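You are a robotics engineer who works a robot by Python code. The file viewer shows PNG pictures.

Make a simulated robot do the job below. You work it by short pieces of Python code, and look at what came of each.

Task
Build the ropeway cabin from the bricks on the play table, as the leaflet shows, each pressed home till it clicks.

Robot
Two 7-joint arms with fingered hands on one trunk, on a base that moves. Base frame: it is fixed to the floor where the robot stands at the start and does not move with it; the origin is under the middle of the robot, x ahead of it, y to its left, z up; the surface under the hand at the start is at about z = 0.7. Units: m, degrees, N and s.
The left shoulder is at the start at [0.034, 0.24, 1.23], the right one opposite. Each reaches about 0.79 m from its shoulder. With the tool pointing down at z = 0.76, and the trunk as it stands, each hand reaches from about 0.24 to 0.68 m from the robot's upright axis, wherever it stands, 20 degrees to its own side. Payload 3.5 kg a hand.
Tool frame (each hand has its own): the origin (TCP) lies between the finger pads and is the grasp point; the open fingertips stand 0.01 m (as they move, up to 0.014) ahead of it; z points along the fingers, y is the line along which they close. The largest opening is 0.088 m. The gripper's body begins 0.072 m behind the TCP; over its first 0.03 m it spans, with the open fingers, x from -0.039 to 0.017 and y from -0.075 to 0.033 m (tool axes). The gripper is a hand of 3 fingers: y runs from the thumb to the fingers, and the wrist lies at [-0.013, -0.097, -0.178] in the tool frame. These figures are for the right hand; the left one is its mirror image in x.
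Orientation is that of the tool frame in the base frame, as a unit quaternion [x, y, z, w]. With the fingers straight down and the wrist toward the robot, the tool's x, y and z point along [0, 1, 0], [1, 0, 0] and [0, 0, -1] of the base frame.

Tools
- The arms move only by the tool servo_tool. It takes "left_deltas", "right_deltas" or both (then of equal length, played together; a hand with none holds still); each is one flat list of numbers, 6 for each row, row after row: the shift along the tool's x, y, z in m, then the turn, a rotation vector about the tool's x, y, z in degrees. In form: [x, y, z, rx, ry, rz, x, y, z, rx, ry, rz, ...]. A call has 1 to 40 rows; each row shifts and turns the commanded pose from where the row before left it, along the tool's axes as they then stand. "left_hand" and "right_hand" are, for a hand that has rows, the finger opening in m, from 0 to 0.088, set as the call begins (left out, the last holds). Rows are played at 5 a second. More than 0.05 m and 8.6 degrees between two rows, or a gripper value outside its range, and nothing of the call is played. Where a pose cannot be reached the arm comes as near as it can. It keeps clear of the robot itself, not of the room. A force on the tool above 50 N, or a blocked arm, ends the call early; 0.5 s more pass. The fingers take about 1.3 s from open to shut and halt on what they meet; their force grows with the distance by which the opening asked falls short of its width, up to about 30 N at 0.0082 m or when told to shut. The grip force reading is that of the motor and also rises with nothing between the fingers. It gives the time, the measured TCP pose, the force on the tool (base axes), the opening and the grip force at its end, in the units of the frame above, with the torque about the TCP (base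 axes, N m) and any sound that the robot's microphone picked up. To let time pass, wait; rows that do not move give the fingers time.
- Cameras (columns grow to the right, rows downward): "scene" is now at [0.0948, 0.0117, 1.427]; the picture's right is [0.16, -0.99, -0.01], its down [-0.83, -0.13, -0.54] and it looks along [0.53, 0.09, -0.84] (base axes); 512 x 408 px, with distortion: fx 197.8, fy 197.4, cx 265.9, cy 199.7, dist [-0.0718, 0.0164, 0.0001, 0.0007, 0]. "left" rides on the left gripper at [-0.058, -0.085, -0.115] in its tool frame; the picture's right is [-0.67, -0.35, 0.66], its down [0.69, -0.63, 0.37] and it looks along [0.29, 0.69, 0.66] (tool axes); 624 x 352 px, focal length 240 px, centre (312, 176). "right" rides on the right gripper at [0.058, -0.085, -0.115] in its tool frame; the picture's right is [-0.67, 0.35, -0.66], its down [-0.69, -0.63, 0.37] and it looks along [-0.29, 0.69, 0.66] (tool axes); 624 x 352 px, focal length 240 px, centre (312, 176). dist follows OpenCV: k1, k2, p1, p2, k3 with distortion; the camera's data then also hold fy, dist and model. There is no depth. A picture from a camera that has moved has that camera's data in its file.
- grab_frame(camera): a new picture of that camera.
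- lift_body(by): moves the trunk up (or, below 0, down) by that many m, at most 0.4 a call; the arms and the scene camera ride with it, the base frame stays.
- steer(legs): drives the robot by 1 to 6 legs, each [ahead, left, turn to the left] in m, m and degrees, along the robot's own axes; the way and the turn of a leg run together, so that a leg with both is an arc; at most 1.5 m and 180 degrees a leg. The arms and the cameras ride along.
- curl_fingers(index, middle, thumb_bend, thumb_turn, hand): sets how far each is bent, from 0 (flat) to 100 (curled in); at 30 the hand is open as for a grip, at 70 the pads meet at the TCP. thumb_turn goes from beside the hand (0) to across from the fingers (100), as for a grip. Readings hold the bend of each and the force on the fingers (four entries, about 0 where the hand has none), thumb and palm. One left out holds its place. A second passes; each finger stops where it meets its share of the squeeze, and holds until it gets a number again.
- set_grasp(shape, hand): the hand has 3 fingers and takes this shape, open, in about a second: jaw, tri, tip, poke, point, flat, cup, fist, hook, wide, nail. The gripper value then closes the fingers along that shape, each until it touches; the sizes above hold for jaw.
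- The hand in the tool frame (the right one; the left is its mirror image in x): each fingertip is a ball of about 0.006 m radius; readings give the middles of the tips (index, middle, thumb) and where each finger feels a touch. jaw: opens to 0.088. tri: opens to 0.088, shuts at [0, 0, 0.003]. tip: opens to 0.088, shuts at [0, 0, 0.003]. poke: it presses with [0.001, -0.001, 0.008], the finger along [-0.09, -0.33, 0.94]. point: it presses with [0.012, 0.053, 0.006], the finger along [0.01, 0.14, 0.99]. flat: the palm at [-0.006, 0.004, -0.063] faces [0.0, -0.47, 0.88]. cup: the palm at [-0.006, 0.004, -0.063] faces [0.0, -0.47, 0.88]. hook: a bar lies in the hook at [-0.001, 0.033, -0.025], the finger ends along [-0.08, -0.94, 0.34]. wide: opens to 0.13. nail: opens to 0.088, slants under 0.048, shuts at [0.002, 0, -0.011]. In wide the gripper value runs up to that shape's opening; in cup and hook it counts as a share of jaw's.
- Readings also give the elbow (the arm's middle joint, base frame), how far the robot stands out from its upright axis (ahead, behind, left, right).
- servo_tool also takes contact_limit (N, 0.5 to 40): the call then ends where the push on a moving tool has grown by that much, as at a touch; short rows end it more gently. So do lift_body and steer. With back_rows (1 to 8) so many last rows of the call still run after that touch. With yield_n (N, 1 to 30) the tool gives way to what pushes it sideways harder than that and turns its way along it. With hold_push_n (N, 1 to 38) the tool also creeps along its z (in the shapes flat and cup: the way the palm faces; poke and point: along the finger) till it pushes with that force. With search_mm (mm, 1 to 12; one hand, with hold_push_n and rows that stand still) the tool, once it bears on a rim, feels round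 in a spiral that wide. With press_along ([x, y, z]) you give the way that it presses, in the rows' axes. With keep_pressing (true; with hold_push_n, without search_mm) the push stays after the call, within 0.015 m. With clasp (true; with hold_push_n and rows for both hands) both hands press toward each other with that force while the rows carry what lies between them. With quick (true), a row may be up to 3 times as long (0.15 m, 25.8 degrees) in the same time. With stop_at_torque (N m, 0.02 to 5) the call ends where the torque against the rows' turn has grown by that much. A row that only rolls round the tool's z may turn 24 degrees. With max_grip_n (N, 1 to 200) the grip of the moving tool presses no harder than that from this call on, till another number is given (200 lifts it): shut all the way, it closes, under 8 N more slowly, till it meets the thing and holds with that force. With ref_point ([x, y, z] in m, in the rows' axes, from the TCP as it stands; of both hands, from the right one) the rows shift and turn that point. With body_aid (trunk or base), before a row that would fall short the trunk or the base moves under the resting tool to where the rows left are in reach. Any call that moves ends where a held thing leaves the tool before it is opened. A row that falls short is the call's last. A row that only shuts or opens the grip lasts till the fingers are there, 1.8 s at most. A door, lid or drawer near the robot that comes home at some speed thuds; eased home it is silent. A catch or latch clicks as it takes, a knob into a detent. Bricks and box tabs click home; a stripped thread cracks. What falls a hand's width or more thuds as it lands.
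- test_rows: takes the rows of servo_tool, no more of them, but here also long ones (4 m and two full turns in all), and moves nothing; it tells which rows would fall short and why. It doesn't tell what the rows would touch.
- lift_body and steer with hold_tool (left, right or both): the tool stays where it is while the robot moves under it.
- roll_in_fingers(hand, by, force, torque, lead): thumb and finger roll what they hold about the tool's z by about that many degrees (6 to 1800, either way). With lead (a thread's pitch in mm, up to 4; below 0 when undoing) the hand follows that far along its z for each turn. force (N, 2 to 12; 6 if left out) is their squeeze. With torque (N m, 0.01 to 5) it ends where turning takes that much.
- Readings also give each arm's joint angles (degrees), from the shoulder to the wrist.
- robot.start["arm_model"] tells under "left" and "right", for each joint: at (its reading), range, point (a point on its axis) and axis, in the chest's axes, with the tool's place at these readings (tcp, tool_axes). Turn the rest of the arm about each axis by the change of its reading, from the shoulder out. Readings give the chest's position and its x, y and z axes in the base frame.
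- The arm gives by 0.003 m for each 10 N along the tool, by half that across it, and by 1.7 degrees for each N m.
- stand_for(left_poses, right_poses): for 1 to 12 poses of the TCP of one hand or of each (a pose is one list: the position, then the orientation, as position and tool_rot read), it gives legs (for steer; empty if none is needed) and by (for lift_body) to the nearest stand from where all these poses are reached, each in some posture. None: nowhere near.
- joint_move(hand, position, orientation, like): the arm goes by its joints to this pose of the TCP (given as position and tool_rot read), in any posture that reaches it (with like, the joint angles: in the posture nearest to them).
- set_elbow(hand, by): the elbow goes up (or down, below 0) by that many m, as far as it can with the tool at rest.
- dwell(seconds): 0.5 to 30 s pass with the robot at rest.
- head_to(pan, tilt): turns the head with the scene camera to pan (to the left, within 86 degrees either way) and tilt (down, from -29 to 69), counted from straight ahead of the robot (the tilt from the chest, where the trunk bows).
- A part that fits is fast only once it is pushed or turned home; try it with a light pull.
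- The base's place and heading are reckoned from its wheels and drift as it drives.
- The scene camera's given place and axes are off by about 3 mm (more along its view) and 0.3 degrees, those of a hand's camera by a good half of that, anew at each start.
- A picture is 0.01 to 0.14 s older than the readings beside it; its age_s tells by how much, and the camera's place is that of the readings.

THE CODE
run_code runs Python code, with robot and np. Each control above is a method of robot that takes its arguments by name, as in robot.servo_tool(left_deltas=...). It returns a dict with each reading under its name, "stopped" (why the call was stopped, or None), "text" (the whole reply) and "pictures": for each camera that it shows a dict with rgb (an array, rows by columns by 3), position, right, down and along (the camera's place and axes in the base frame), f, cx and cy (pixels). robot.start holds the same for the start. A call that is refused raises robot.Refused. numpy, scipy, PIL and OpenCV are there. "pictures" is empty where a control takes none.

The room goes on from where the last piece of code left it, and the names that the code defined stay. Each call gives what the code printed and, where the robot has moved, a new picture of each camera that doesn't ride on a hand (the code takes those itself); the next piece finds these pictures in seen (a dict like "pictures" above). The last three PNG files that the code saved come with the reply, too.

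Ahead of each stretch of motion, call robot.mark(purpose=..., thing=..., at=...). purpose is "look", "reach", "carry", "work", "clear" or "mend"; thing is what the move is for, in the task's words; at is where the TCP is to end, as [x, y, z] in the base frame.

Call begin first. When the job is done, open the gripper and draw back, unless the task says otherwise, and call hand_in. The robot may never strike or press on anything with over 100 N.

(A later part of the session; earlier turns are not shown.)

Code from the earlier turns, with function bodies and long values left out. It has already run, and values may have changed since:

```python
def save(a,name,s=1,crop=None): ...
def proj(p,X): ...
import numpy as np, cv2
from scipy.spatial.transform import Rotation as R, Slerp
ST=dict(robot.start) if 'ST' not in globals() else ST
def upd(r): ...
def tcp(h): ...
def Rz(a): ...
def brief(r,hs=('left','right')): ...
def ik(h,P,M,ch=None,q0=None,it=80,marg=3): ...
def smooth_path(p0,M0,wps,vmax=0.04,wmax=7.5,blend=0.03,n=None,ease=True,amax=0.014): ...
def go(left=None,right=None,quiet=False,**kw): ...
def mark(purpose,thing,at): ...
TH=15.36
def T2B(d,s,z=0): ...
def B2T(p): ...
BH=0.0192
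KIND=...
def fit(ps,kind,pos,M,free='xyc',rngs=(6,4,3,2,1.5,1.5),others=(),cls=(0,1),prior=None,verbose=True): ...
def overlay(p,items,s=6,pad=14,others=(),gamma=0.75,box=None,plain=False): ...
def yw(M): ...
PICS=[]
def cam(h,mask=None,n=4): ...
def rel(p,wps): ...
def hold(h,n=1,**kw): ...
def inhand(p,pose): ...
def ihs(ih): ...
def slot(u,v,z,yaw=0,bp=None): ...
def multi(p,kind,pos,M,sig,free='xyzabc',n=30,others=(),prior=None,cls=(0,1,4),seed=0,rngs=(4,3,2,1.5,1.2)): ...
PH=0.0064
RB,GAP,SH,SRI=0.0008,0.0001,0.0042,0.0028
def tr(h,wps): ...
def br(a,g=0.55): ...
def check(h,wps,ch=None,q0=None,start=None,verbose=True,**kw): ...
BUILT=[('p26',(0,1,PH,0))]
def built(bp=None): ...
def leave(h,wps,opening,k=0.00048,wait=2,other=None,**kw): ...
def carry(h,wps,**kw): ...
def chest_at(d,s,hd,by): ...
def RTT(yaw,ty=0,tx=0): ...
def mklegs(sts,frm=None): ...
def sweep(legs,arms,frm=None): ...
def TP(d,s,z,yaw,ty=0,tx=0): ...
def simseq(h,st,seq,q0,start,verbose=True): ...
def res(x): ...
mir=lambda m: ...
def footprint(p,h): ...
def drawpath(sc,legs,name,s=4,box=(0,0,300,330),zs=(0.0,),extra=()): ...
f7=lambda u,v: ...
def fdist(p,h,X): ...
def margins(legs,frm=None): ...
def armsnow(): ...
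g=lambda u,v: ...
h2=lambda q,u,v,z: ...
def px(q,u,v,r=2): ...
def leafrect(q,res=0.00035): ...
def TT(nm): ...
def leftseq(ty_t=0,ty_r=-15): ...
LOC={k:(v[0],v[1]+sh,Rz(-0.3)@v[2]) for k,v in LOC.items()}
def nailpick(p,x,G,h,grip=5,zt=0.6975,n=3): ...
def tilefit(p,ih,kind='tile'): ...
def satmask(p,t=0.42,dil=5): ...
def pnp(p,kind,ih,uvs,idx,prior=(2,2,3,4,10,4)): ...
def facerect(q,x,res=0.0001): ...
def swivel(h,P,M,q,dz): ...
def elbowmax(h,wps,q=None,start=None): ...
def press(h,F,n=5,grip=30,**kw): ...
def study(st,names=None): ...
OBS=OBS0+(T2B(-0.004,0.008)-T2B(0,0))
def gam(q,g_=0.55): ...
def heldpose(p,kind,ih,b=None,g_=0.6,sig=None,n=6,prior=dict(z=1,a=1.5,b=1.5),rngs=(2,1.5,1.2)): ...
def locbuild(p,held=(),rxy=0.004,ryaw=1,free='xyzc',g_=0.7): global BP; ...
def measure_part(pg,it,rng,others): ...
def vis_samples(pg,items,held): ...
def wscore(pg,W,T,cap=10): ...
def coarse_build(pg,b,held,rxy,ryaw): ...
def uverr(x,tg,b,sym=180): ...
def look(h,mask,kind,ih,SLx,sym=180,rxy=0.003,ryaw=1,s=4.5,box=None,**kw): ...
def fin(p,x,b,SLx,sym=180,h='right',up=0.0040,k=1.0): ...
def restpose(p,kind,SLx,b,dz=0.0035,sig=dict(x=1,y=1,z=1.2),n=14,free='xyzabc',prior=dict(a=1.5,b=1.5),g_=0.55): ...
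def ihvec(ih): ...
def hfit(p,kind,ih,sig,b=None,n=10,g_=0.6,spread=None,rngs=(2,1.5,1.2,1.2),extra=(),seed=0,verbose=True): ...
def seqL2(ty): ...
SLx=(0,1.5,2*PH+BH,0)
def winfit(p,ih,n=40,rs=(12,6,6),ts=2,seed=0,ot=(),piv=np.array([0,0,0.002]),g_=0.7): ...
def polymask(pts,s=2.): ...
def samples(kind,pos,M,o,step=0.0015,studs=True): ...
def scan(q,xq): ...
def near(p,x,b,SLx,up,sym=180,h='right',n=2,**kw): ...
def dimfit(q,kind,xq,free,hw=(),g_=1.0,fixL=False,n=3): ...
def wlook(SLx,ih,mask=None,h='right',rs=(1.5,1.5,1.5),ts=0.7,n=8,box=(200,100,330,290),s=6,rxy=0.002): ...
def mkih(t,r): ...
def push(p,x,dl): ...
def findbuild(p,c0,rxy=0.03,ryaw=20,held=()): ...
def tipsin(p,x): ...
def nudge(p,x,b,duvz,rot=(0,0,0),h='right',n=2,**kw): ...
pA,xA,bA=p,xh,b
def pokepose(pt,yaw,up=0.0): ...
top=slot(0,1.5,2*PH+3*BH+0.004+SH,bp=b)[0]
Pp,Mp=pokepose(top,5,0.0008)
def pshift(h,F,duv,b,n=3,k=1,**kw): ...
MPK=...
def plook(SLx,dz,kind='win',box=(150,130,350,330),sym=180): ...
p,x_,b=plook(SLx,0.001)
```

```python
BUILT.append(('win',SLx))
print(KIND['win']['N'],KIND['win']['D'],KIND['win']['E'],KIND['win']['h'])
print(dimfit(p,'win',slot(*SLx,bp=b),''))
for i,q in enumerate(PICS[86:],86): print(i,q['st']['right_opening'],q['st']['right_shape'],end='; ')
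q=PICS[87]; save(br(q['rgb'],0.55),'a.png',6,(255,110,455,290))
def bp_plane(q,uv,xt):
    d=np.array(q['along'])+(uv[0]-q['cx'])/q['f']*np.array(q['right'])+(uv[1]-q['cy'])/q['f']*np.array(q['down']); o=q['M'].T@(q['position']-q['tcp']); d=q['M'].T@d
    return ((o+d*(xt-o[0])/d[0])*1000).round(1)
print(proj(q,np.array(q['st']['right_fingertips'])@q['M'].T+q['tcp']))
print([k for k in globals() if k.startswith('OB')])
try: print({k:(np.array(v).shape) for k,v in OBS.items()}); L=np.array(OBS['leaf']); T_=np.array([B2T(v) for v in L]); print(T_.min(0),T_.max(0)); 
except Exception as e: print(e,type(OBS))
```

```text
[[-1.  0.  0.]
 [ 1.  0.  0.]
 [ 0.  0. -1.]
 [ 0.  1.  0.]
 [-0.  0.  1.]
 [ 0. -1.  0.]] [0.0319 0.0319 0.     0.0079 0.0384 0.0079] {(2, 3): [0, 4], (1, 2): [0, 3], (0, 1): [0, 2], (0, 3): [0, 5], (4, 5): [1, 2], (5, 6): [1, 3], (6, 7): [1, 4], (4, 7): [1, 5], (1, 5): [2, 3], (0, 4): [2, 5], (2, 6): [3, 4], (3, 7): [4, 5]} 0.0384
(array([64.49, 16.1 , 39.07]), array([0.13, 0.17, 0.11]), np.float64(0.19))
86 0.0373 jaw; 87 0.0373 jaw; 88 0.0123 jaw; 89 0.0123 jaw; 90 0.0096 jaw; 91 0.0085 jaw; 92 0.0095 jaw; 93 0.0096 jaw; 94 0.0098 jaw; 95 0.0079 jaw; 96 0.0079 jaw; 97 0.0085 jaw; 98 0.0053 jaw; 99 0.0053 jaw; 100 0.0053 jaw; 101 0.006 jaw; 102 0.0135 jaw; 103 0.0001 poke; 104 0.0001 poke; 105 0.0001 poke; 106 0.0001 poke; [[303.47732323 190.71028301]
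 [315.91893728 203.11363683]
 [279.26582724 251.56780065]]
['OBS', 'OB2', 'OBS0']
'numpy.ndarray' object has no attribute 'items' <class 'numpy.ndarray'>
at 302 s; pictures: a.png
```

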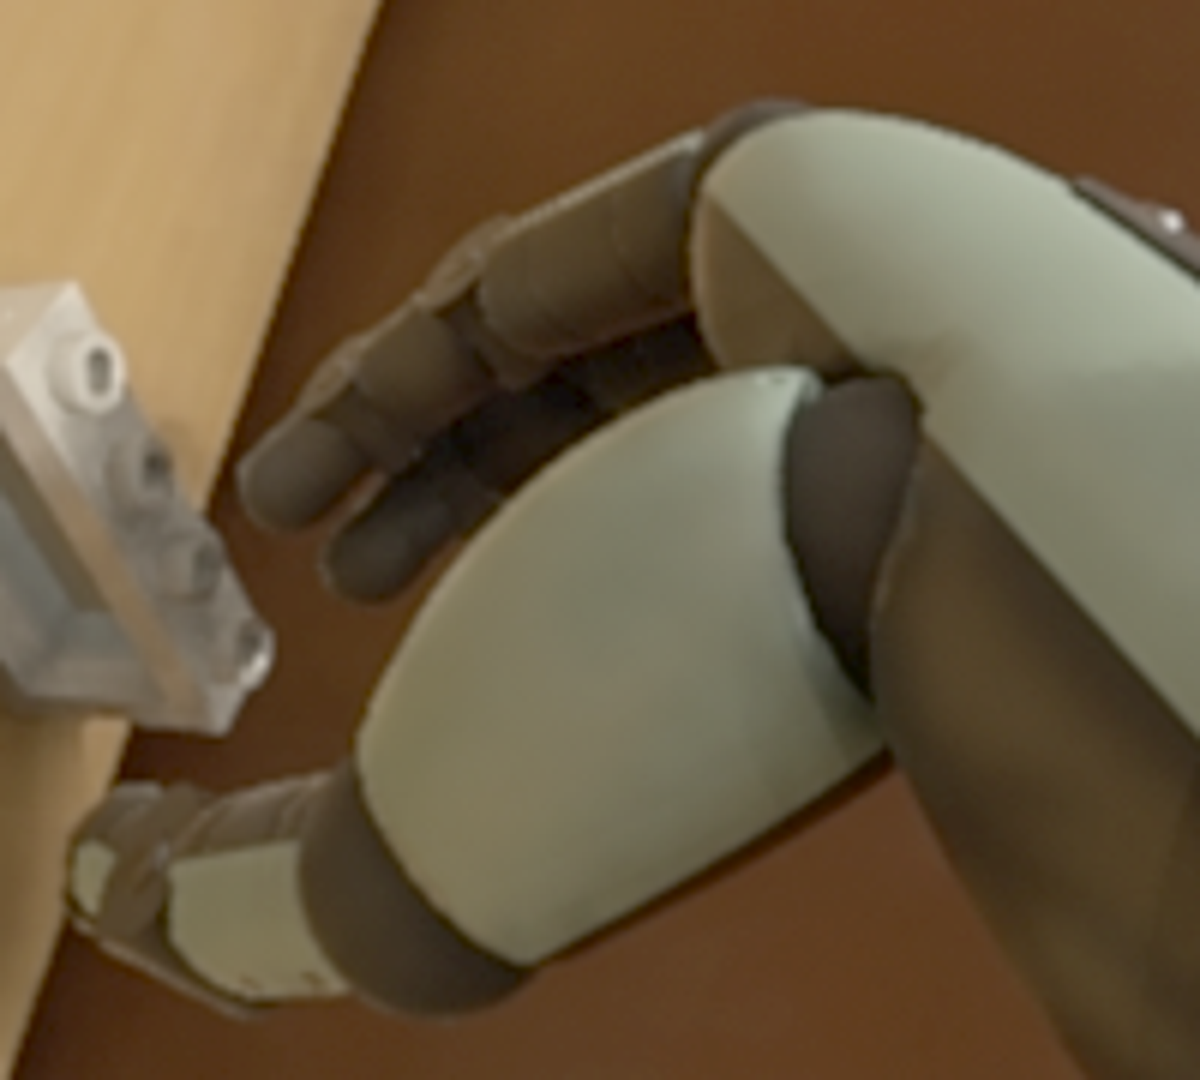

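```python
q=PICS[87]
for X,Y in [(288,478),(375,425),(470,335),(600,250),(740,180)]:
    uv=(255+X/6-0.5,110+Y/6-0.5); print((X,Y),bp_plane(q,uv,0.005),bp_plane(q,uv,0.008))
print('thumb')
for X,Y in [(140,850),(200,880),(300,885),(420,880)]:
    uv=(255+X/6-0.5,110+Y/6-0.5); print((X,Y),bp_plane(q,uv,0.000),bp_plane(q,uv,0.004))
T_=np.array([B2T(v) for v in OBS]); print(OBS.shape,T_.min(0),T_.max(0))
for z in (0.72,0.8,0.88,0.95):
    m=abs(T_[:,2]-z)<0.015; A=T_[m]; print(z,'s-range',A[:,1].min().round(3),A[:,1].max().round(3),'right end d',A[A[:,1]<A[:,1].min()+0.02][:,0].round(3).tolist()[:6],'dmin',A[:,0].min().round(3))
save(br(PICS[102]['rgb'],0.55),'a.png',6,(255,110,455,290))
```

```text
(288, 478) [ 5.  26.3  5.4] [ 8.  19.7 -1.8]
(375, 425) [ 5.  28.1 -9.4] [  8.   21.4 -15.7]
(470, 335) [  5.   37.8 -20.8] [  8.   30.6 -26.4]
(600, 250) [  5.   41.  -39.1] [  8.   33.6 -43.7]
(740, 180) [  5.   39.  -57.5] [  8.   31.7 -61. ]
thumb
(140, 850) [  0.  -23.5   3.9] [  4.  -28.   -4.7]
(200, 880) [ -0.  -29.3 -10.1] [  4.  -33.3 -17.7]
(300, 885) [  0.  -32.4 -25.7] [  4.  -36.2 -32.2]
(420, 880) [  0.  -34.4 -40.5] [  4.  -38.1 -45.9]
(1573, 3) [ 0.10666647 -0.21583952  0.70287435] [0.419363   0.22736929 0.96623433]
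0.72 s-range -0.161 0.225 right end d [0.128, 0.115, 0.12, 0.124, 0.111, 0.116] dmin 0.111
0.8 s-range -0.179 0.207 right end d [0.169, 0.156, 0.16, 0.165, 0.151, 0.156] dmin 0.151
0.88 s-range -0.197 0.188 right end d [0.209, 0.196, 0.2, 0.205, 0.192, 0.196] dmin 0.192
0.95 s-range -0.214 0.171 right end d [0.245, 0.232, 0.236, 0.24, 0.227, 0.232] dmin 0.227
at 302 s; pictures: a.png
```

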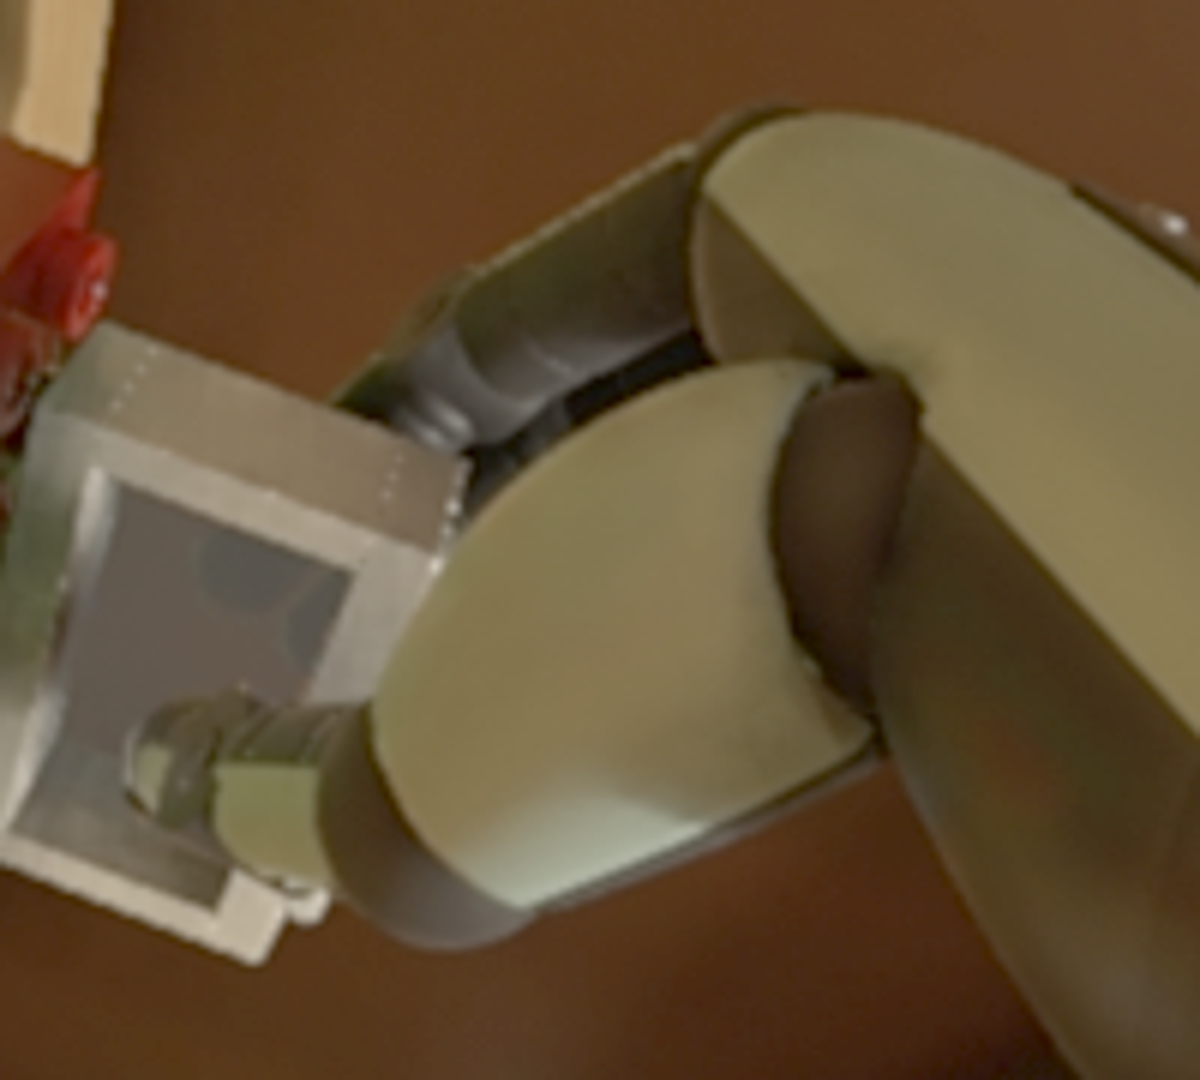

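```python
print({k:np.round(TT(k),3).tolist() for k in LOC})
def ttest(wps,h='right',**kw):
    rows=smooth_path(*tcp(h),wps,**kw); q,e,w=check(h,wps); print(len(rows),tr(h,rows[:40])[:400]); return q
P0,M0=tcp('right')
for yaw1,yaw2 in ((15,25),(45,60),(60,85)):
    print(yaw1,yaw2)
    ttest([(P0+[0,0,0.03],M0),TP(0.28,-0.40,0.83,yaw1),TP(0.07,-0.28,0.82,yaw2),TP(0.03,-0.10,0.80,yaw2*0.8),TP(0.047,0.097,0.77,19.7),TP(0.047,0.097,0.7165,19.7)],vmax=0.045)
```

```text
{'rA': [0.495, 0.354], 'rB': [0.526, 0.104], 'L1': [0.146, 0.214], 'L2': [0.56, 0.017], 'gL': [0.061, 0.207], 'tL': [0.143, 0.119], 'WF': [0.047, 0.097], 'gF': [0.049, 0.007], 'S2': [0.379, -0.537], 'blue': [0.567, -0.611], 'P1': [0.4, -0.378], 'K': [0.482, -0.3], 'W3': [0.575, -0.192], 'S1': [0.089, -0.365], 'tR': [0.565, -0.32]}
15 25
check right ikerr 0.3628 {'leaf': (0.079, 'fore'), 'table': (0.082, 'wr'), 'sill': (0.145, 'palm'), 'wall': (0.11, 'palm')} q [-58. 145.  76. 136.  53. -58. 138.] elbow [ 0.251 -0.489  1.138]
24 right hand would fall short: row 7, 8, 9, 10, 11, 12, 13, 18, 19, 20, 21, 22, 23, 24 (row 7: joint 1, 4 at its end (1 is at the shoulder); short by 0.007 m and 1.0 degrees; another posture of the arm reaches the last pose; with body_aid the robot looks for a place from which the rows are in reach)
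45 60
check right ikerr 0.3352 {'leaf': (0.065, 'fore'), 'table': (0.082, 'wr'), 'sill': (0.145, 'palm'), 'wall': (0.11, 'palm')} q [-64. 145.  90. 135.  57. -65. 132.] elbow [ 0.246 -0.489  1.15 ]
24 right hand would fall short: row 9, 10, 11, 12, 13, 14, 19, 20, 21, 22, 23, 24 (row 9: joint 1, 4 at its end (1 is at the shoulder); short by 0.028 m and 2.0 degrees; another posture of the arm reaches the last pose; with body_aid the robot looks for a place from which the rows are in reach)
60 85
check right ikerr 0.3563 {'leaf': (0.077, 'fore'), 'table': (0.082, 'wr'), 'sill': (0.144, 'palm'), 'wall': (0.11, 'palm')} q [-64. 145.  98. 137.  59. -67. 132.] elbow [ 0.251 -0.489  1.137]
28 right hand would fall short: row 12, 13, 14, 15, 16, 21, 22, 23, 24, 25, 26, 27, 28 (row 12: joint 4 at its end (1 is at the shoulder); short by 0.04 m and 4.0 degrees; another posture of the arm reaches the last pose; with body_aid the robot looks for a place from which the rows are in reach)
at 302 s; pictures: scene
```

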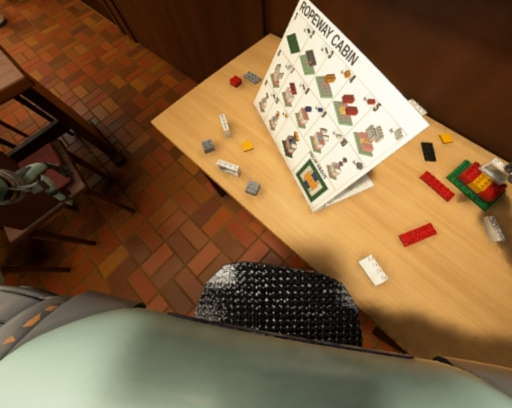

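```python
st=(-0.228,-0.311,33.9)
print(chest_at(*st,-0.179)[0],ST['chest position'],chest_at(*st,-0.179)[1].T.round(3),ST['chest axes'])
def lifted(h,pose,q,by0,by1,st=st):
    for b_ in np.linspace(by0,by1,8): q=ik(h,*pose,ch=chest_at(*st,b_),q0=q)[0]
    return q
def hypc(ch,P,M):
    c0=np.array(ST['chest position']); A0=np.array(ST['chest axes']).T; Q=A0@ch[1].T
    return c0+Q@(np.array(P)-ch[0]),Q@M
def ctest(ch,wps,h='right'):
    W=[hypc(ch,*w) for w in wps]; rows=smooth_path(*tcp(h),W,vmax=0.05,wmax=12,amax=0.05)
    return len(rows),tr(h,rows[:40])[:230]
q0=np.array(ST['right_joint angles'],float)
S0=TP(0.47,-0.44,0.83,10)
bw=lambda u,v,z,yaw,ty=0:(slot(u,v,z)[0],RTT(78.8-90+yaw,ty))
for by in (-0.10,-0.05,0.0):
    print('--- by',by)
    q=lifted('right',S0,ik('right',*S0,q0=q0)[0],-0.179,by)
    out=[TP(0.28,-0.38,0.83,20),TP(0.07,-0.26,0.81,30),TP(0.03,-0.10,0.80,25),TP(0.047,0.097,0.77,19.7),TP(0.047,0.097,0.7165,19.7)]
    back=[TP(0.047,0.097,0.77,19.7),TP(0.03,-0.10,0.78,25),TP(0.07,-0.26,0.79,30),TP(0.28,-0.38,0.80,10),bw(0,-1.5,0.09,0),bw(0,-1.5,0.0485,0)]
    simseq('right',st+(by,),[('mid',out[:2]),('WF',out[2:]),('back',back)],q,S0)
    print(ctest(chest_at(*st,by),[S0]+out))
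```

```text
[ 0.18391097 -0.23927474  1.04113366] [0.1776, -0.2388, 1.0373] [[ 0.627  0.727 -0.28 ]
 [-0.758  0.653  0.   ]
 [ 0.183  0.212  0.96 ]] [[0.6243, 0.7286, -0.2819], [-0.7598, 0.6502, -0.0022], [0.1817, 0.2155, 0.9595]]
--- by -0.1
mid    e 0.073 {'leaf': (0.074, 'palm'), 'sill': (0.11, 'wr'), 'wall': (0.121, 'palm')} [-32. -21. -37. 142. -14. -87.  26.] el [-0.26 -0.46  0.91] reach 0.25
WF     e 0.020 {'leaf': (0.076, 'palm'), 'sill': (0.472, 'palm'), 'wall': (0.517, 'palm')} [ 63. -21. -63.  44.  32. -98. 123.] el [ 0.02 -0.22  0.96] reach 0.57
back   e 0.035 {'leaf': (0.066, 'palm'), 'sill': (0.154, 'wr'), 'wall': (0.132, 'palm')} [ 26.   7.  39.  96.  15. -91.  38.] el [ 0.08 -0.44  0.84] reach 0.44
(20, 'right hand would fall short: row 8, 9, 10, 11, 12, 13, 14, 15, 20 (row 8: joint 4 at its end (1 is at the shoulder); short by 0.017 m and 1.0 degrees; the last pose is in reach with the trunk moved by -0.05 m; with body_aid the ro')
--- by -0.05
mid    e 0.000 {'leaf': (0.074, 'palm'), 'sill': (0.11, 'wr'), 'wall': (0.121, 'palm')} [   7.   33.  -55.  140.   25. -119.  105.] el [ 0.05 -0.59  0.91] reach 0.26
WF     e 0.019 {'leaf': (0.076, 'palm'), 'sill': (0.469, 'up'), 'wall': (0.517, 'palm')} [ 69. -21. -90.  33.  51. -78. 126.] el [ 0.02 -0.22  1.03] reach 0.58
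back   e 0.015 {'leaf': (0.066, 'palm'), 'sill': (0.154, 'wr'), 'wall': (0.132, 'palm')} [  73.   69. -119.   84.   46.  -45.  137.] el [ 0.25 -0.56  1.16] reach 0.48
(21, "right hand would fall short: row 20, 21 (row 20: the arm would meet the robot's body; short by 0.035 m and 1.0 degrees; the last pose is in reach with the trunk moved by -0.1 m; with body_aid the robot looks for a place from which")
--- by 0.0
mid    e 0.000 {'leaf': (0.074, 'palm'), 'sill': (0.11, 'wr'), 'wall': (0.121, 'palm')} [   1.   31.  -53.  129.   15. -102.   95.] el [ 0.01 -0.6   0.96] reach 0.31
WF     e 0.047 {'leaf': (0.076, 'palm'), 'sill': (0.472, 'palm'), 'wall': (0.517, 'palm')} [ 60. -21. -90.  28.  41. -67. 122.] el [ 0.   -0.25  1.06] reach 0.58
back   e 0.043 {'leaf': (0.066, 'palm'), 'sill': (0.154, 'wr'), 'wall': (0.132, 'palm')} [  62.   59. -114.   68.   46.  -39.  132.] el [ 0.23 -0.54  1.16] reach 0.52
(23, "right hand would fall short: row 21, 22, 23 (row 21: the arm would meet the robot's body; short by 0.022 m and 1.0 degrees; the last pose is in reach with the trunk moved by -0.1 m; with body_aid the robot looks for a place from w")
at 302 s; pictures: scene
```

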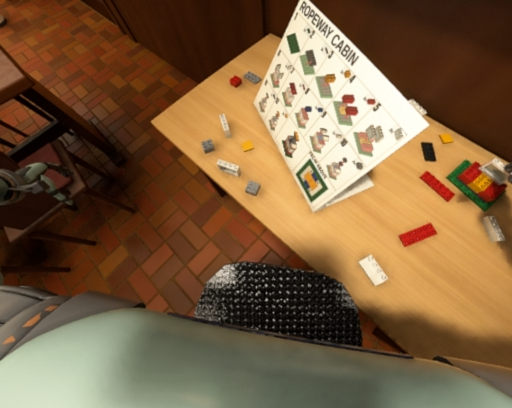

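```python
P0,M0=tcp('right'); q0=np.array(ST['right_joint angles'],float)
for ty in (0,25):
  for vias in ([TP(0.38,-0.38,0.92,20,ty),TP(0.26,-0.24,1.03,35,ty),TP(0.15,-0.08,0.98,35,ty),TP(0.06,0.06,0.84,25,ty)],
             [TP(0.36,-0.36,0.88,30,ty),TP(0.24,-0.29,0.95,50,ty),TP(0.15,-0.18,0.95,50,ty),TP(0.07,0.02,0.84,30,ty)]):
    print('ty',ty)
    wps=[(P0+[0,0,0.03],M0)]+vias+[TP(0.047,0.097,0.77,19.7,ty),TP(0.047,0.097,0.7165,19.7,ty)]
    simseq('right',st+(-0.179,),[('w%d'%i,[w]) for i,w in enumerate(wps)],q0,(P0,M0))
    rows=smooth_path(P0,M0,wps,vmax=0.045); print(len(rows),tr('right',rows)[:300])
```

```text
ty 0
w0     e 0.000 {'leaf': (0.207, 'cam'), 'sill': (0.138, 'palm'), 'wall': (0.11, 'palm')} [ -7.  85.   9. 113.  40. -53.  93.] el [ 0.15 -0.71  1.  ] reach 0.37
w1     e 0.000 {'leaf': (0.125, 'cam'), 'sill': (0.123, 'palm'), 'wall': (0.115, 'palm')} [-22. 102.  44. 125.  95. -77.  80.] el [ 0.17 -0.69  1.1 ] reach 0.32
w2     e 0.000 {'leaf': (0.093, 'palm'), 'sill': (0.143, 'palm'), 'wall': (0.209, 'palm')} [-12. 128.  57. 127. 120. -80.  90.] el [ 0.18 -0.59  1.21] reach 0.31
w3     e 0.080 {'leaf': (0.076, 'palm'), 'sill': (0.261, 'palm'), 'wall': (0.329, 'up')} [-38. 145.  83. 128. 104. -77. 117.] el [ 0.24 -0.5   1.18] reach 0.31
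w4     e 0.264 {'leaf': (0.113, 'fore'), 'sill': (0.252, 'up'), 'wall': (0.313, 'up')} [-50. 145.  80. 133.  77. -67. 137.] el [ 0.25 -0.5   1.15] reach 0.28
w5     e 0.325 {'leaf': (0.1, 'fore'), 'sill': (0.25, 'up'), 'wall': (0.312, 'up')} [-57. 145.  76. 136.  58. -55. 136.] el [ 0.25 -0.5   1.14] reach 0.27
w6     e 0.365 {'leaf': (0.097, 'wr'), 'sill': (0.25, 'up'), 'wall': (0.312, 'up')} [-64. 145.  98. 137.  59. -67. 132.] el [ 0.25 -0.5   1.15] reach 0.27
25 every row is in reach
ty 0
w0     e 0.000 {'leaf': (0.207, 'cam'), 'sill': (0.138, 'palm'), 'wall': (0.11, 'palm')} [ -7.  85.   9. 113.  40. -53.  93.] el [ 0.15 -0.71  1.  ] reach 0.37
w1     e 0.000 {'leaf': (0.106, 'cam'), 'sill': (0.137, 'palm'), 'wall': (0.116, 'palm')} [-22. 103.  36. 128.  86. -65.  73.] el [ 0.17 -0.68  1.1 ] reach 0.31
w2     e 0.000 {'leaf': (0.043, 'palm'), 'sill': (0.178, 'palm'), 'wall': (0.231, 'palm')} [-18. 110.  53. 142. 106. -71.  73.] el [ 0.18 -0.66  1.14] reach 0.25
w3     e 0.004 {'leaf': (0.023, 'palm'), 'sill': (0.283, 'up'), 'wall': (0.334, 'up')} [-48. 142.  90. 141. 101. -82. 110.] el [ 0.23 -0.51  1.19] reach 0.25
w4     e 0.215 {'leaf': (0.074, 'palm'), 'sill': (0.273, 'up'), 'wall': (0.326, 'up')} [-64. 145.  93. 136.  76. -72. 129.] el [ 0.24 -0.5   1.18] reach 0.27
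w5     e 0.310 {'leaf': (0.075, 'fore'), 'sill': (0.259, 'up'), 'wall': (0.317, 'up')} [-64. 145.  91. 136.  63. -64. 131.] el [ 0.25 -0.5   1.15] reach 0.27
w6     e 0.365 {'leaf': (0.064, 'fore'), 'sill': (0.248, 'up'), 'wall': (0.311, 'up')} [-64. 145.  98. 137.  59. -67. 132.] el [ 0.25 -0.5   1.15] reach 0.26
23 right hand would fall short: row 14, 15, 16, 17, 18, 19, 20, 21, 22, 23 (row 14: joint 2 at its end (1 is at the shoulder); short by 0.035 m and 3.0 degrees; another posture of the arm reaches the last pose; with body_aid the robot looks for a place from which the rows are in reach)
ty 25
w0     e 0.000 {'leaf': (0.207, 'cam'), 'sill': (0.138, 'palm'), 'wall': (0.11, 'palm')} [ -7.  85.   9. 113.  40. -53.  93.] el [ 0.15 -0.71  1.  ] reach 0.37
w1     e 0.000 {'leaf': (0.176, 'cam'), 'sill': (0.121, 'palm'), 'wall': (0.115, 'palm')} [-32.  91.  50. 119. 105. -55.  62.] el [ 0.14 -0.72  1.07] reach 0.35
w2     e 0.000 {'leaf': (0.099, 'palm'), 'sill': (0.137, 'palm'), 'wall': (0.2, 'palm')} [-24. 113.  65. 128. 119. -63.  82.] el [ 0.19 -0.65  1.15] reach 0.31
w3     e 0.023 {'leaf': (0.064, 'palm'), 'sill': (0.247, 'palm'), 'wall': (0.317, 'palm')} [-43. 145.  82. 130.  90. -59. 126.] el [ 0.25 -0.5   1.16] reach 0.30
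w4     e 0.221 {'leaf': (0.101, 'palm'), 'sill': (0.251, 'up'), 'wall': (0.312, 'up')} [-56. 145.  76. 137.  50. -46. 148.] el [ 0.25 -0.5   1.14] reach 0.27
w5     e 0.270 {'leaf': (0.047, 'fore'), 'sill': (0.247, 'up'), 'wall': (0.31, 'up')} [-64. 145.  76. 139.  44. -49. 158.] el [ 0.26 -0.5   1.14] reach 0.28
w6     e 0.293 {'leaf': (0.035, 'fore'), 'sill': (0.246, 'up'), 'wall': (0.31, 'up')} [-64. 145.  70. 139.  38. -46. 160.] el [ 0.26 -0.5   1.14] reach 0.29
25 every row is in reach
ty 25
w0     e 0.000 {'leaf': (0.207, 'cam'), 'sill': (0.138, 'palm'), 'wall': (0.11, 'palm')} [ -7.  85.   9. 113.  40. -53.  93.] el [ 0.15 -0.71  1.  ] reach 0.37
w1     e 0.000 {'leaf': (0.162, 'cam'), 'sill': (0.136, 'palm'), 'wall': (0.115, 'palm')} [-32.  95.  42. 120. 107. -44.  48.] el [ 0.15 -0.71  1.08] reach 0.34
w2     e 0.000 {'leaf': (0.058, 'palm'), 'sill': (0.167, 'wr'), 'wall': (0.219, 'palm')} [-28.  99.  54. 135. 120. -54.  51.] el [ 0.16 -0.69  1.1 ] reach 0.28
w3     e 0.000 {'leaf': (0.013, 'palm'), 'sill': (0.26, 'wr'), 'wall': (0.33, 'wr')} [-35. 128.  65. 142.  91. -42.  98.] el [ 0.21 -0.58  1.19] reach 0.25
w4     e 0.166 {'leaf': (0.052, 'palm'), 'sill': (0.248, 'up'), 'wall': (0.311, 'up')} [-64. 145.  94. 138.  55. -56. 137.] el [ 0.26 -0.5   1.14] reach 0.26
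w5     e 0.269 {'leaf': (0.064, 'fore'), 'sill': (0.247, 'up'), 'wall': (0.31, 'up')} [-64. 145.  77. 133.  54. -41. 143.] el [ 0.26 -0.5   1.14] reach 0.26
w6     e 0.292 {'leaf': (0.055, 'wr'), 'sill': (0.246, 'up'), 'wall': (0.31, 'up')} [-64. 145.  71. 133.  48. -37. 145.] el [ 0.26 -0.5   1.13] reach 0.26
24 right hand would fall short: row 16, 17, 18, 19, 20, 21, 22, 23 (row 16: joint 2 at its end (1 is at the shoulder); short by 0.019 m and 2.0 degrees; another posture of the arm reaches the last pose; with body_aid the robot looks for a place from which the rows are in reach)
at 302 s; pictures: scene
```

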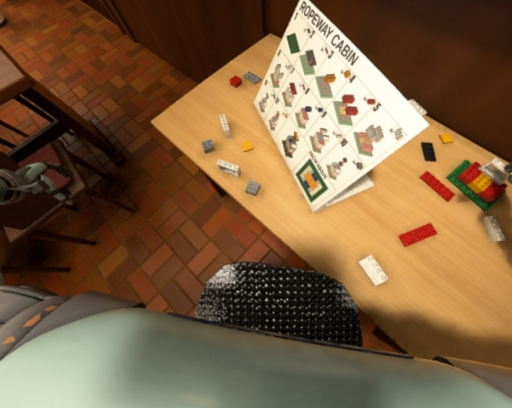

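```python
W3x=(np.array([0.8909,0.0436,0.7]),Rz(87.6)); d3,s3,_=B2T(W3x[0]); y3=87.6-TH-90; print(d3,s3,y3)
for ty in (15,22,28):
    wps=[(P0+[0,0,0.03],M0),TP(0.52,-0.32,0.81,-8,ty),TP(d3,s3,0.775,y3,ty),TP(d3,s3,0.718,y3,ty)]
    back=[TP(d3,s3,0.775,y3,ty),TP(0.50,-0.32,0.785,-14,ty),bw(0,-1.5,0.085,0,ty),bw(0,-1.5,0.05,0,ty)]
    print('ty',ty); simseq('right',st+(-0.179,),[('go',wps),('back',back)],q0,(P0,M0))
    rows=smooth_path(P0,M0,wps+back,vmax=0.045); print(len(rows),tr('right',rows)[:300])
```

```text
0.5756264513035791 -0.193941620830951 -17.760000000000005
ty 15
go     e 0.000 {'leaf': (0.124, 'fore'), 'sill': (0.07, 'fore'), 'wall': (0.012, 'palm')} [ 65.  43. -37.  59.  48. -77. 105.] el [ 0.27 -0.43  0.91] reach 0.54
back   e 0.000 {'leaf': (0.124, 'fore'), 'sill': (0.074, 'fore'), 'wall': (0.012, 'palm')} [  0.  87.  -4. 112.  58. -60. 108.] el [ 0.17 -0.7   1.01] reach 0.38
18 every row is in reach
ty 22
go     e 0.000 {'leaf': (0.135, 'fore'), 'sill': (0.08, 'fore'), 'wall': (0.014, 'palm')} [ 60.  45. -34.  63.  45. -71. 106.] el [ 0.27 -0.45  0.9 ] reach 0.53
back   e 0.000 {'leaf': (0.135, 'fore'), 'sill': (0.084, 'fore'), 'wall': (0.014, 'palm')} [ -6.  85.   2. 111.  55. -51. 107.] el [ 0.16 -0.7   1.  ] reach 0.38
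19 every row is in reach
ty 28
go     e 0.000 {'leaf': (0.143, 'fore'), 'sill': (0.089, 'fore'), 'wall': (0.015, 'palm')} [ 57.  46. -31.  66.  42. -65. 107.] el [ 0.26 -0.47  0.89] reach 0.52
back   e 0.000 {'leaf': (0.143, 'fore'), 'sill': (0.093, 'fore'), 'wall': (0.015, 'palm')} [-10.  82.   5. 110.  52. -44. 105.] el [ 0.14 -0.71  0.99] reach 0.38
19 every row is in reach
at 302 s; pictures: scene
```

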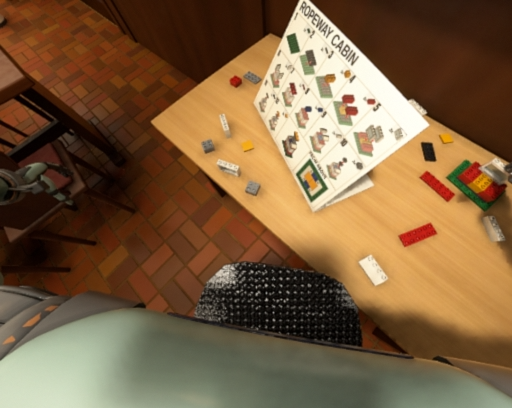

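```python
def setwin(e=0.0003,top=0.0005):
    k=KIND['win']; V=k['V'].copy()
    V[:,0]=np.sign(V[:,0])*(0.0319+e); V[:,1]=np.sign(V[:,1])*(0.0079+e/2); V[:,2]=np.where(V[:,2]>0.02,0.0384+top,-0.0001)
    k['V']=V; k['D']=np.array([0.0319+e,0.0319+e,0.0001,0.0079+e/2,0.0384+top,0.0079+e/2])
setwin(0.00033,0.0005)
x_=fit(gam(p,1.25),'win',*slot(*SLx,bp=b),free='xyzabc',rngs=(2,1.5,1.2),cls=(0,1,4),verbose=False); print(uverr(x_,slot(*SLx,bp=b),b))
x_=fit(gam(pA,1.25),'win',*xA,free='xyzabc',rngs=(2,1.5,1.2),cls=(0,1,4),verbose=False); print(uverr(x_,slot(*SLx,bp=bA),bA))
P0,M0=tcp('right')
W1=TP(0.50,-0.42,0.815,-3,8,-12)
mark('clear','window',W1[0])
r=leave('right',[(P0+[0,0,0.018],M0),W1],None,wait=1,vmax=0.025,amax=0.012,blend=0.008)
r=upd(robot.set_grasp(shape='jaw',hand='right'))
G=RTT(y3,18,-4)
mark('reach','window',T2B(d3,s3,0.718))
r=carry('right',[(T2B(d3-0.012,s3-0.015,0.775),G)],right_hand=0.032)
p=cam('right',None,6); save(br(p['rgb'],0.7),'b.png',2)
x=multi(gam(p,1.0),'win',*W3x,dict(x=3,y=3,c=2),free='xyc',n=12)
xz=fit(gam(p,1.25),'win',*x,free='xyzc',rngs=(1.5,1.2),cls=(0,1,4)); print(B2T(x[0]),B2T(xz[0]))
save(overlay(p,[('win',*x)],5,pad=30),'a.png')
```

```text
OFF u,v,z mm [0.05 0.   0.07]  rot about u,v,z [ 0.66 -0.04  0.19]
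OFF u,v,z mm [0.03 0.17 3.92]  rot about u,v,z [-1.07 -0.57 -0.3 ]
t 303.9 stopped None {"right joints allow a turn about the tool's z of": [60.0, -30.0], 'stops so far': 2}
  right [ 0.8797 -0.1917  0.8149] yaw 11.5 z [ 0.163  0.17  -0.972] F [0.2, -0.4, -0.2] M [-0.01, -0.01, 0.02] op 0.0001 g 0.0 ff [0.0, 0.0, 0.0, 0.0, 0.0, 0.1]
   err mm [ 1.8  2.7 -0.1] n 6 [13.9, 87.1, -4.8, 109.4, 57.6, -68.9, 98.4]
check right ikerr 0.0001 {'leaf': (0.124, 'fore'), 'table': (0.127, 'wr'), 'sill': (0.093, 'fore'), 'wall': (0.028, 'palm')} q [ 59.  49. -28.  76.  48. -88. 110.] elbow [ 0.269 -0.468  0.903]
t 306.8 stopped None {"right joints allow a turn about the tool's z of": [70.0, -60.0], 'stops so far': 2}
  right [0.8823 0.0253 0.7763] yaw -3.1 z [ 0.079  0.303 -0.95 ] F [0.0, 0.7, 0.0] M [-0.01, -0.02, -0.03] op 0.0316 g 0.0 ff [0.1, 0.0, 0.1, 0.0, 0.1, 0.0]
   err mm [-1.  -0.7  1.3] deg [-0.17  0.16 -0.04] q [58.9, 48.8, -26.8, 77.4, 48.4, -90.0, 110.3] n 8
win scores [0.553, 0.553, 0.553, 0.553, 0.553, 0.553]
win pos [0.8903 0.0442 0.7   ] yaw 86.12 up [0. 0.] moved [-0.  0.  0.] n 230 med 0.08 in 0.99
win pos [0.8904 0.0442 0.6999] yaw 86.13 up [0. 0.] moved [ 0.1  0.  -0.1] n 230 med 0.08 in 0.99
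[ 0.57523632 -0.1932214   0.7       ] [ 0.57530959 -0.1932377   0.69986534]
at 307 s; pictures: scene, b.png, a.png
```

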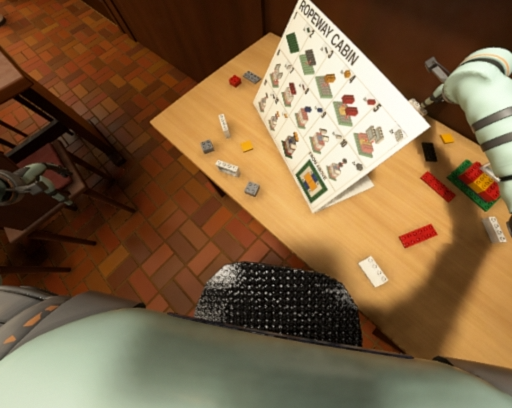

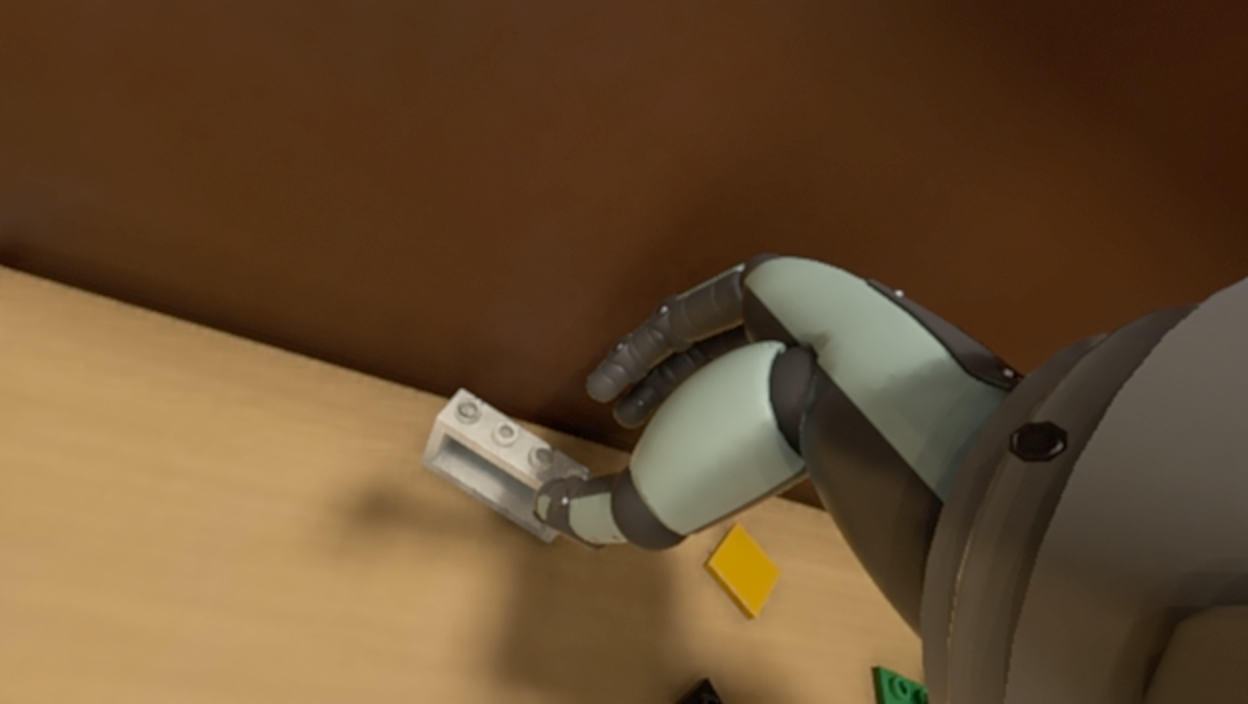

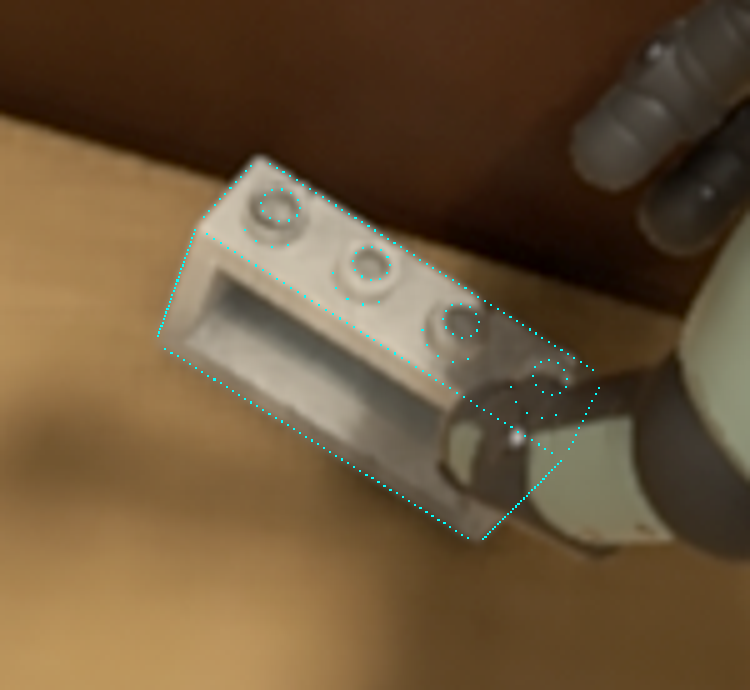

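```python
def ongrid(q,uv,z=0.7):
    d=np.array(q['along'])+(uv[0]-q['cx'])/q['f']*np.array(q['right'])+(uv[1]-q['cy'])/q['f']*np.array(q['down']); return B2T(q['position']+d*(z-q['position'][2])/d[2])
print(ongrid(p,(50,147.5)),ongrid(p,(220,197.5)),ongrid(p,(400,252.5)))
G=RTT(yw(x[1])-TH-90,18,-4)
def panepose(x,G,zl=0.0136):
    T=np.array([[0.005,0.0065,0.003],[-0.009,0.0065,0.003],[0,-0.0065,0.003]])@G.T
    c=x[0]-G@np.array([-0.001,-0.0003,0.003]); c[2]=x[0][2]+zl-T[:,2].min(); print('tip heights',((c[2]+T[:,2]-x[0][2])*1000).round(1)); return c
c=panepose(x,G)
wps=rel(p,[(c+[0,0,0.040],G),(c,G)])
print(check('right',wps)[2], B2T(c+G@[0.013,0.041,-0.045]),B2T(c+G@[0.013,0.038,-0.025]))
r=go(right=wps,vmax=0.018,amax=0.008,blend=0.008)
print(ST['right_fingertips'])
p=cam('right',None,6)
x2=fit(gam(p,1.25),'win',*x,free='xyzc',rngs=(2,1.5,1.2),cls=(0,1,4)); p['st']['right_touch']=[]; tipsin(p,x2)
save(overlay(p,[('win',*x2)],5,pad=30),'a.png')
```

```text
[ 0.61289595 -0.02867744  0.7       ] [ 0.61332865 -0.15854222  0.7       ] [ 0.6112459  -0.37195586  0.7       ]
tip heights [17.9 13.6 15.5]
check right ikerr 0.0002 {'leaf': (0.123, 'fore'), 'table': (0.07, 'wr'), 'sill': (0.093, 'fore'), 'wall': (0.017, 'palm')} q [ 60.  43. -32.  65.  40. -78. 110.] elbow [ 0.264 -0.438  0.887]
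{'leaf': (0.123, 'fore'), 'table': (0.07, 'wr'), 'sill': (0.093, 'fore'), 'wall': (0.017, 'palm')} [ 0.61023727 -0.20750982  0.76829571] [ 0.61075332 -0.20111469  0.74911666]
t 308.4 stopped None {"right joints allow a turn about the tool's z of": [50.0, -50.0], 'stops so far': 2}
  right [0.8921 0.043  0.7175] yaw -4.5 z [ 0.091  0.307 -0.947] F [-0.8, 0.2, 0.4] M [-0.01, 0.0, 0.02] op 0.0314 g 0.1 ff [0.0, 0.1, 0.1, 0.0, 0.0, 0.0]
   err mm [ 1.6 -0.6 -0.6] deg [ 0.16 -0.14  0.1 ] q [60.5, 43.4, -32.2, 64.8, 40.0, -77.9, 109.6] n 6
[[0.0052, 0.022, 0.0042], [-0.0092, 0.0221, 0.0026], [0.0001, -0.0229, 0.0037]]
win pos [0.8911 0.0434 0.7008] yaw 87.01 up [0. 0.] moved [ 0.8 -0.8  0.8] n 218 med 0.06 in 1.00
tips [[5.5, -23.6, 17.0], [-8.7, -23.6, 14.0], [1.5, 21.2, 12.8]] touch []
at 308 s; pictures: scene, a.png
```

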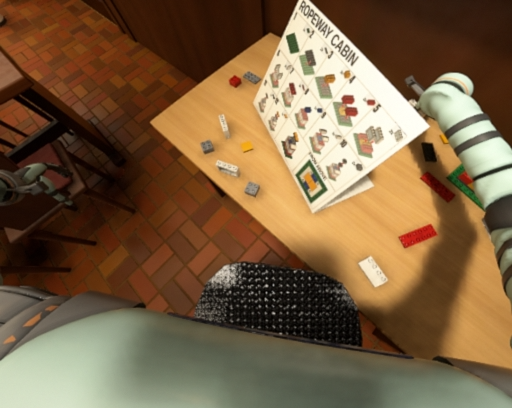

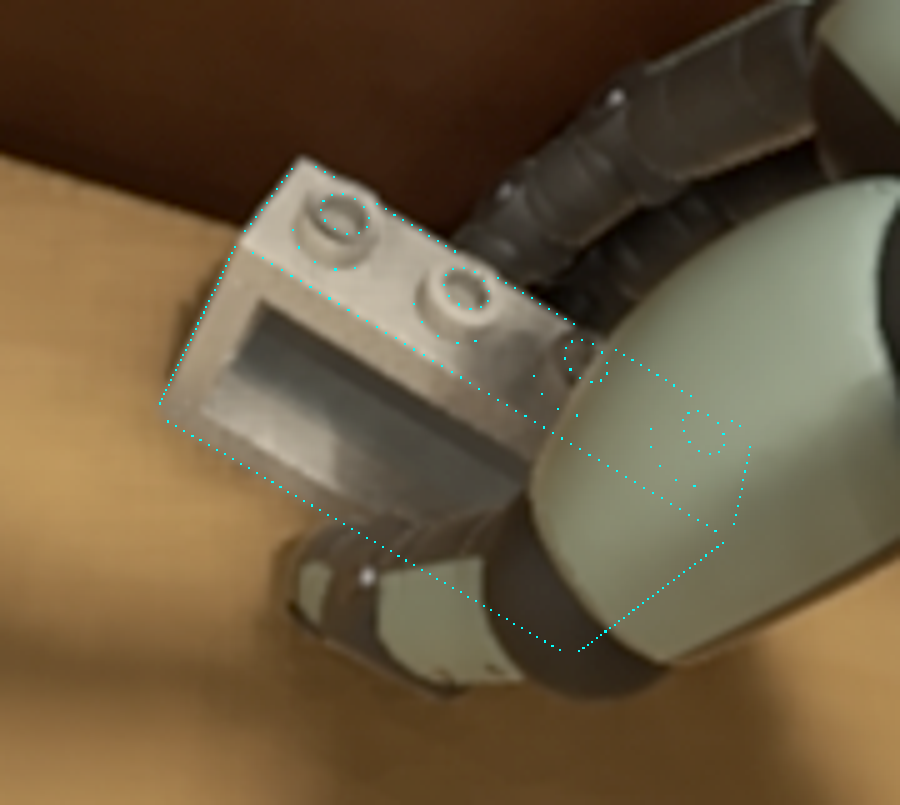

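```python
r=hold('right',3,right_hand=0.0,max_grip_n=16)
print(ST['right_fingertips'],ST['right_finger forces'],ST.get('right_touch'))
p=cam('right',None,6); save(br(p['rgb'],0.7),'b.png',2)
ih=inhand(p,x2); print(ihs(ih))
xh=winfit(p,ih,n=14,rs=(3,3,3),ts=1,g_=1.0); ih=inhand(p,xh); tipsin(p,xh); print(xh[0]-x2[0],R.from_matrix(x2[1].T@xh[1]).as_rotvec(degrees=True))
save(overlay(p,[('win',*xh)],5,pad=30),'a.png')
```

```text
t 310.4 stopped None {'left_mean force': [-0.02, 0.01, 0.04], 'right_mean force': [0.11, -0.05, 0.35], 'right_touch': [[0.0114, 0.0036, -0.0119], [-0.0109, 0.0052, 0.0092], [0.0002, -0.0052, 0.0047]], "right joints allow a turn about the tool's z of": [50.0, -50.0], 'stops so far': 2}
  right [0.8919 0.0432 0.7178] yaw -4.5 z [ 0.089  0.307 -0.948] F [-0.4, 0.4, -0.2] M [0.01, -0.01, 0.02] op 0.0002 g 16.5 ff [13.3, 10.0, 0.0, 0.0, 23.9, 0.0]
[[0.0096, 0.0012, 0.0033], [-0.0074, 0.0066, 0.0039], [0.0008, -0.008, 0.0031]] [13.3, 10.0, 0.0, 0.0, 23.9, 0.0] [[0.0114, 0.0036, -0.0119], [-0.0109, 0.0052, 0.0092], [0.0002, -0.0052, 0.0047]]
inhand [-5.6 -2.5 17.1] rot [  4.1 -18.1  -0.7]
0.432 inhand [-5.2 -3.4 16.1] rot [  2.  -18.1  -6.1]
0.429 inhand [-5.2 -3.4 16.1] rot [  1.9 -18.   -6. ]
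0.41 inhand [-5.2 -1.3 16.6] rot [ -2.6 -17.5  -3.8]
0.399 inhand [-5.3 -2.8 16.5] rot [  1.  -18.   -5.4]
tips [[9.5, -5.4, 16.8], [-7.0, -9.1, 11.1], [2.1, 4.6, 14.1]] touch [[6.3, -7.2, 31.9], [-8.5, -7.6, 4.9], [1.8, 1.8, 12.5]]
[-0.00100117  0.0001488   0.00100115] [-2.945963    0.20379864  5.04579779]
at 310 s; pictures: scene, b.png, a.png
```

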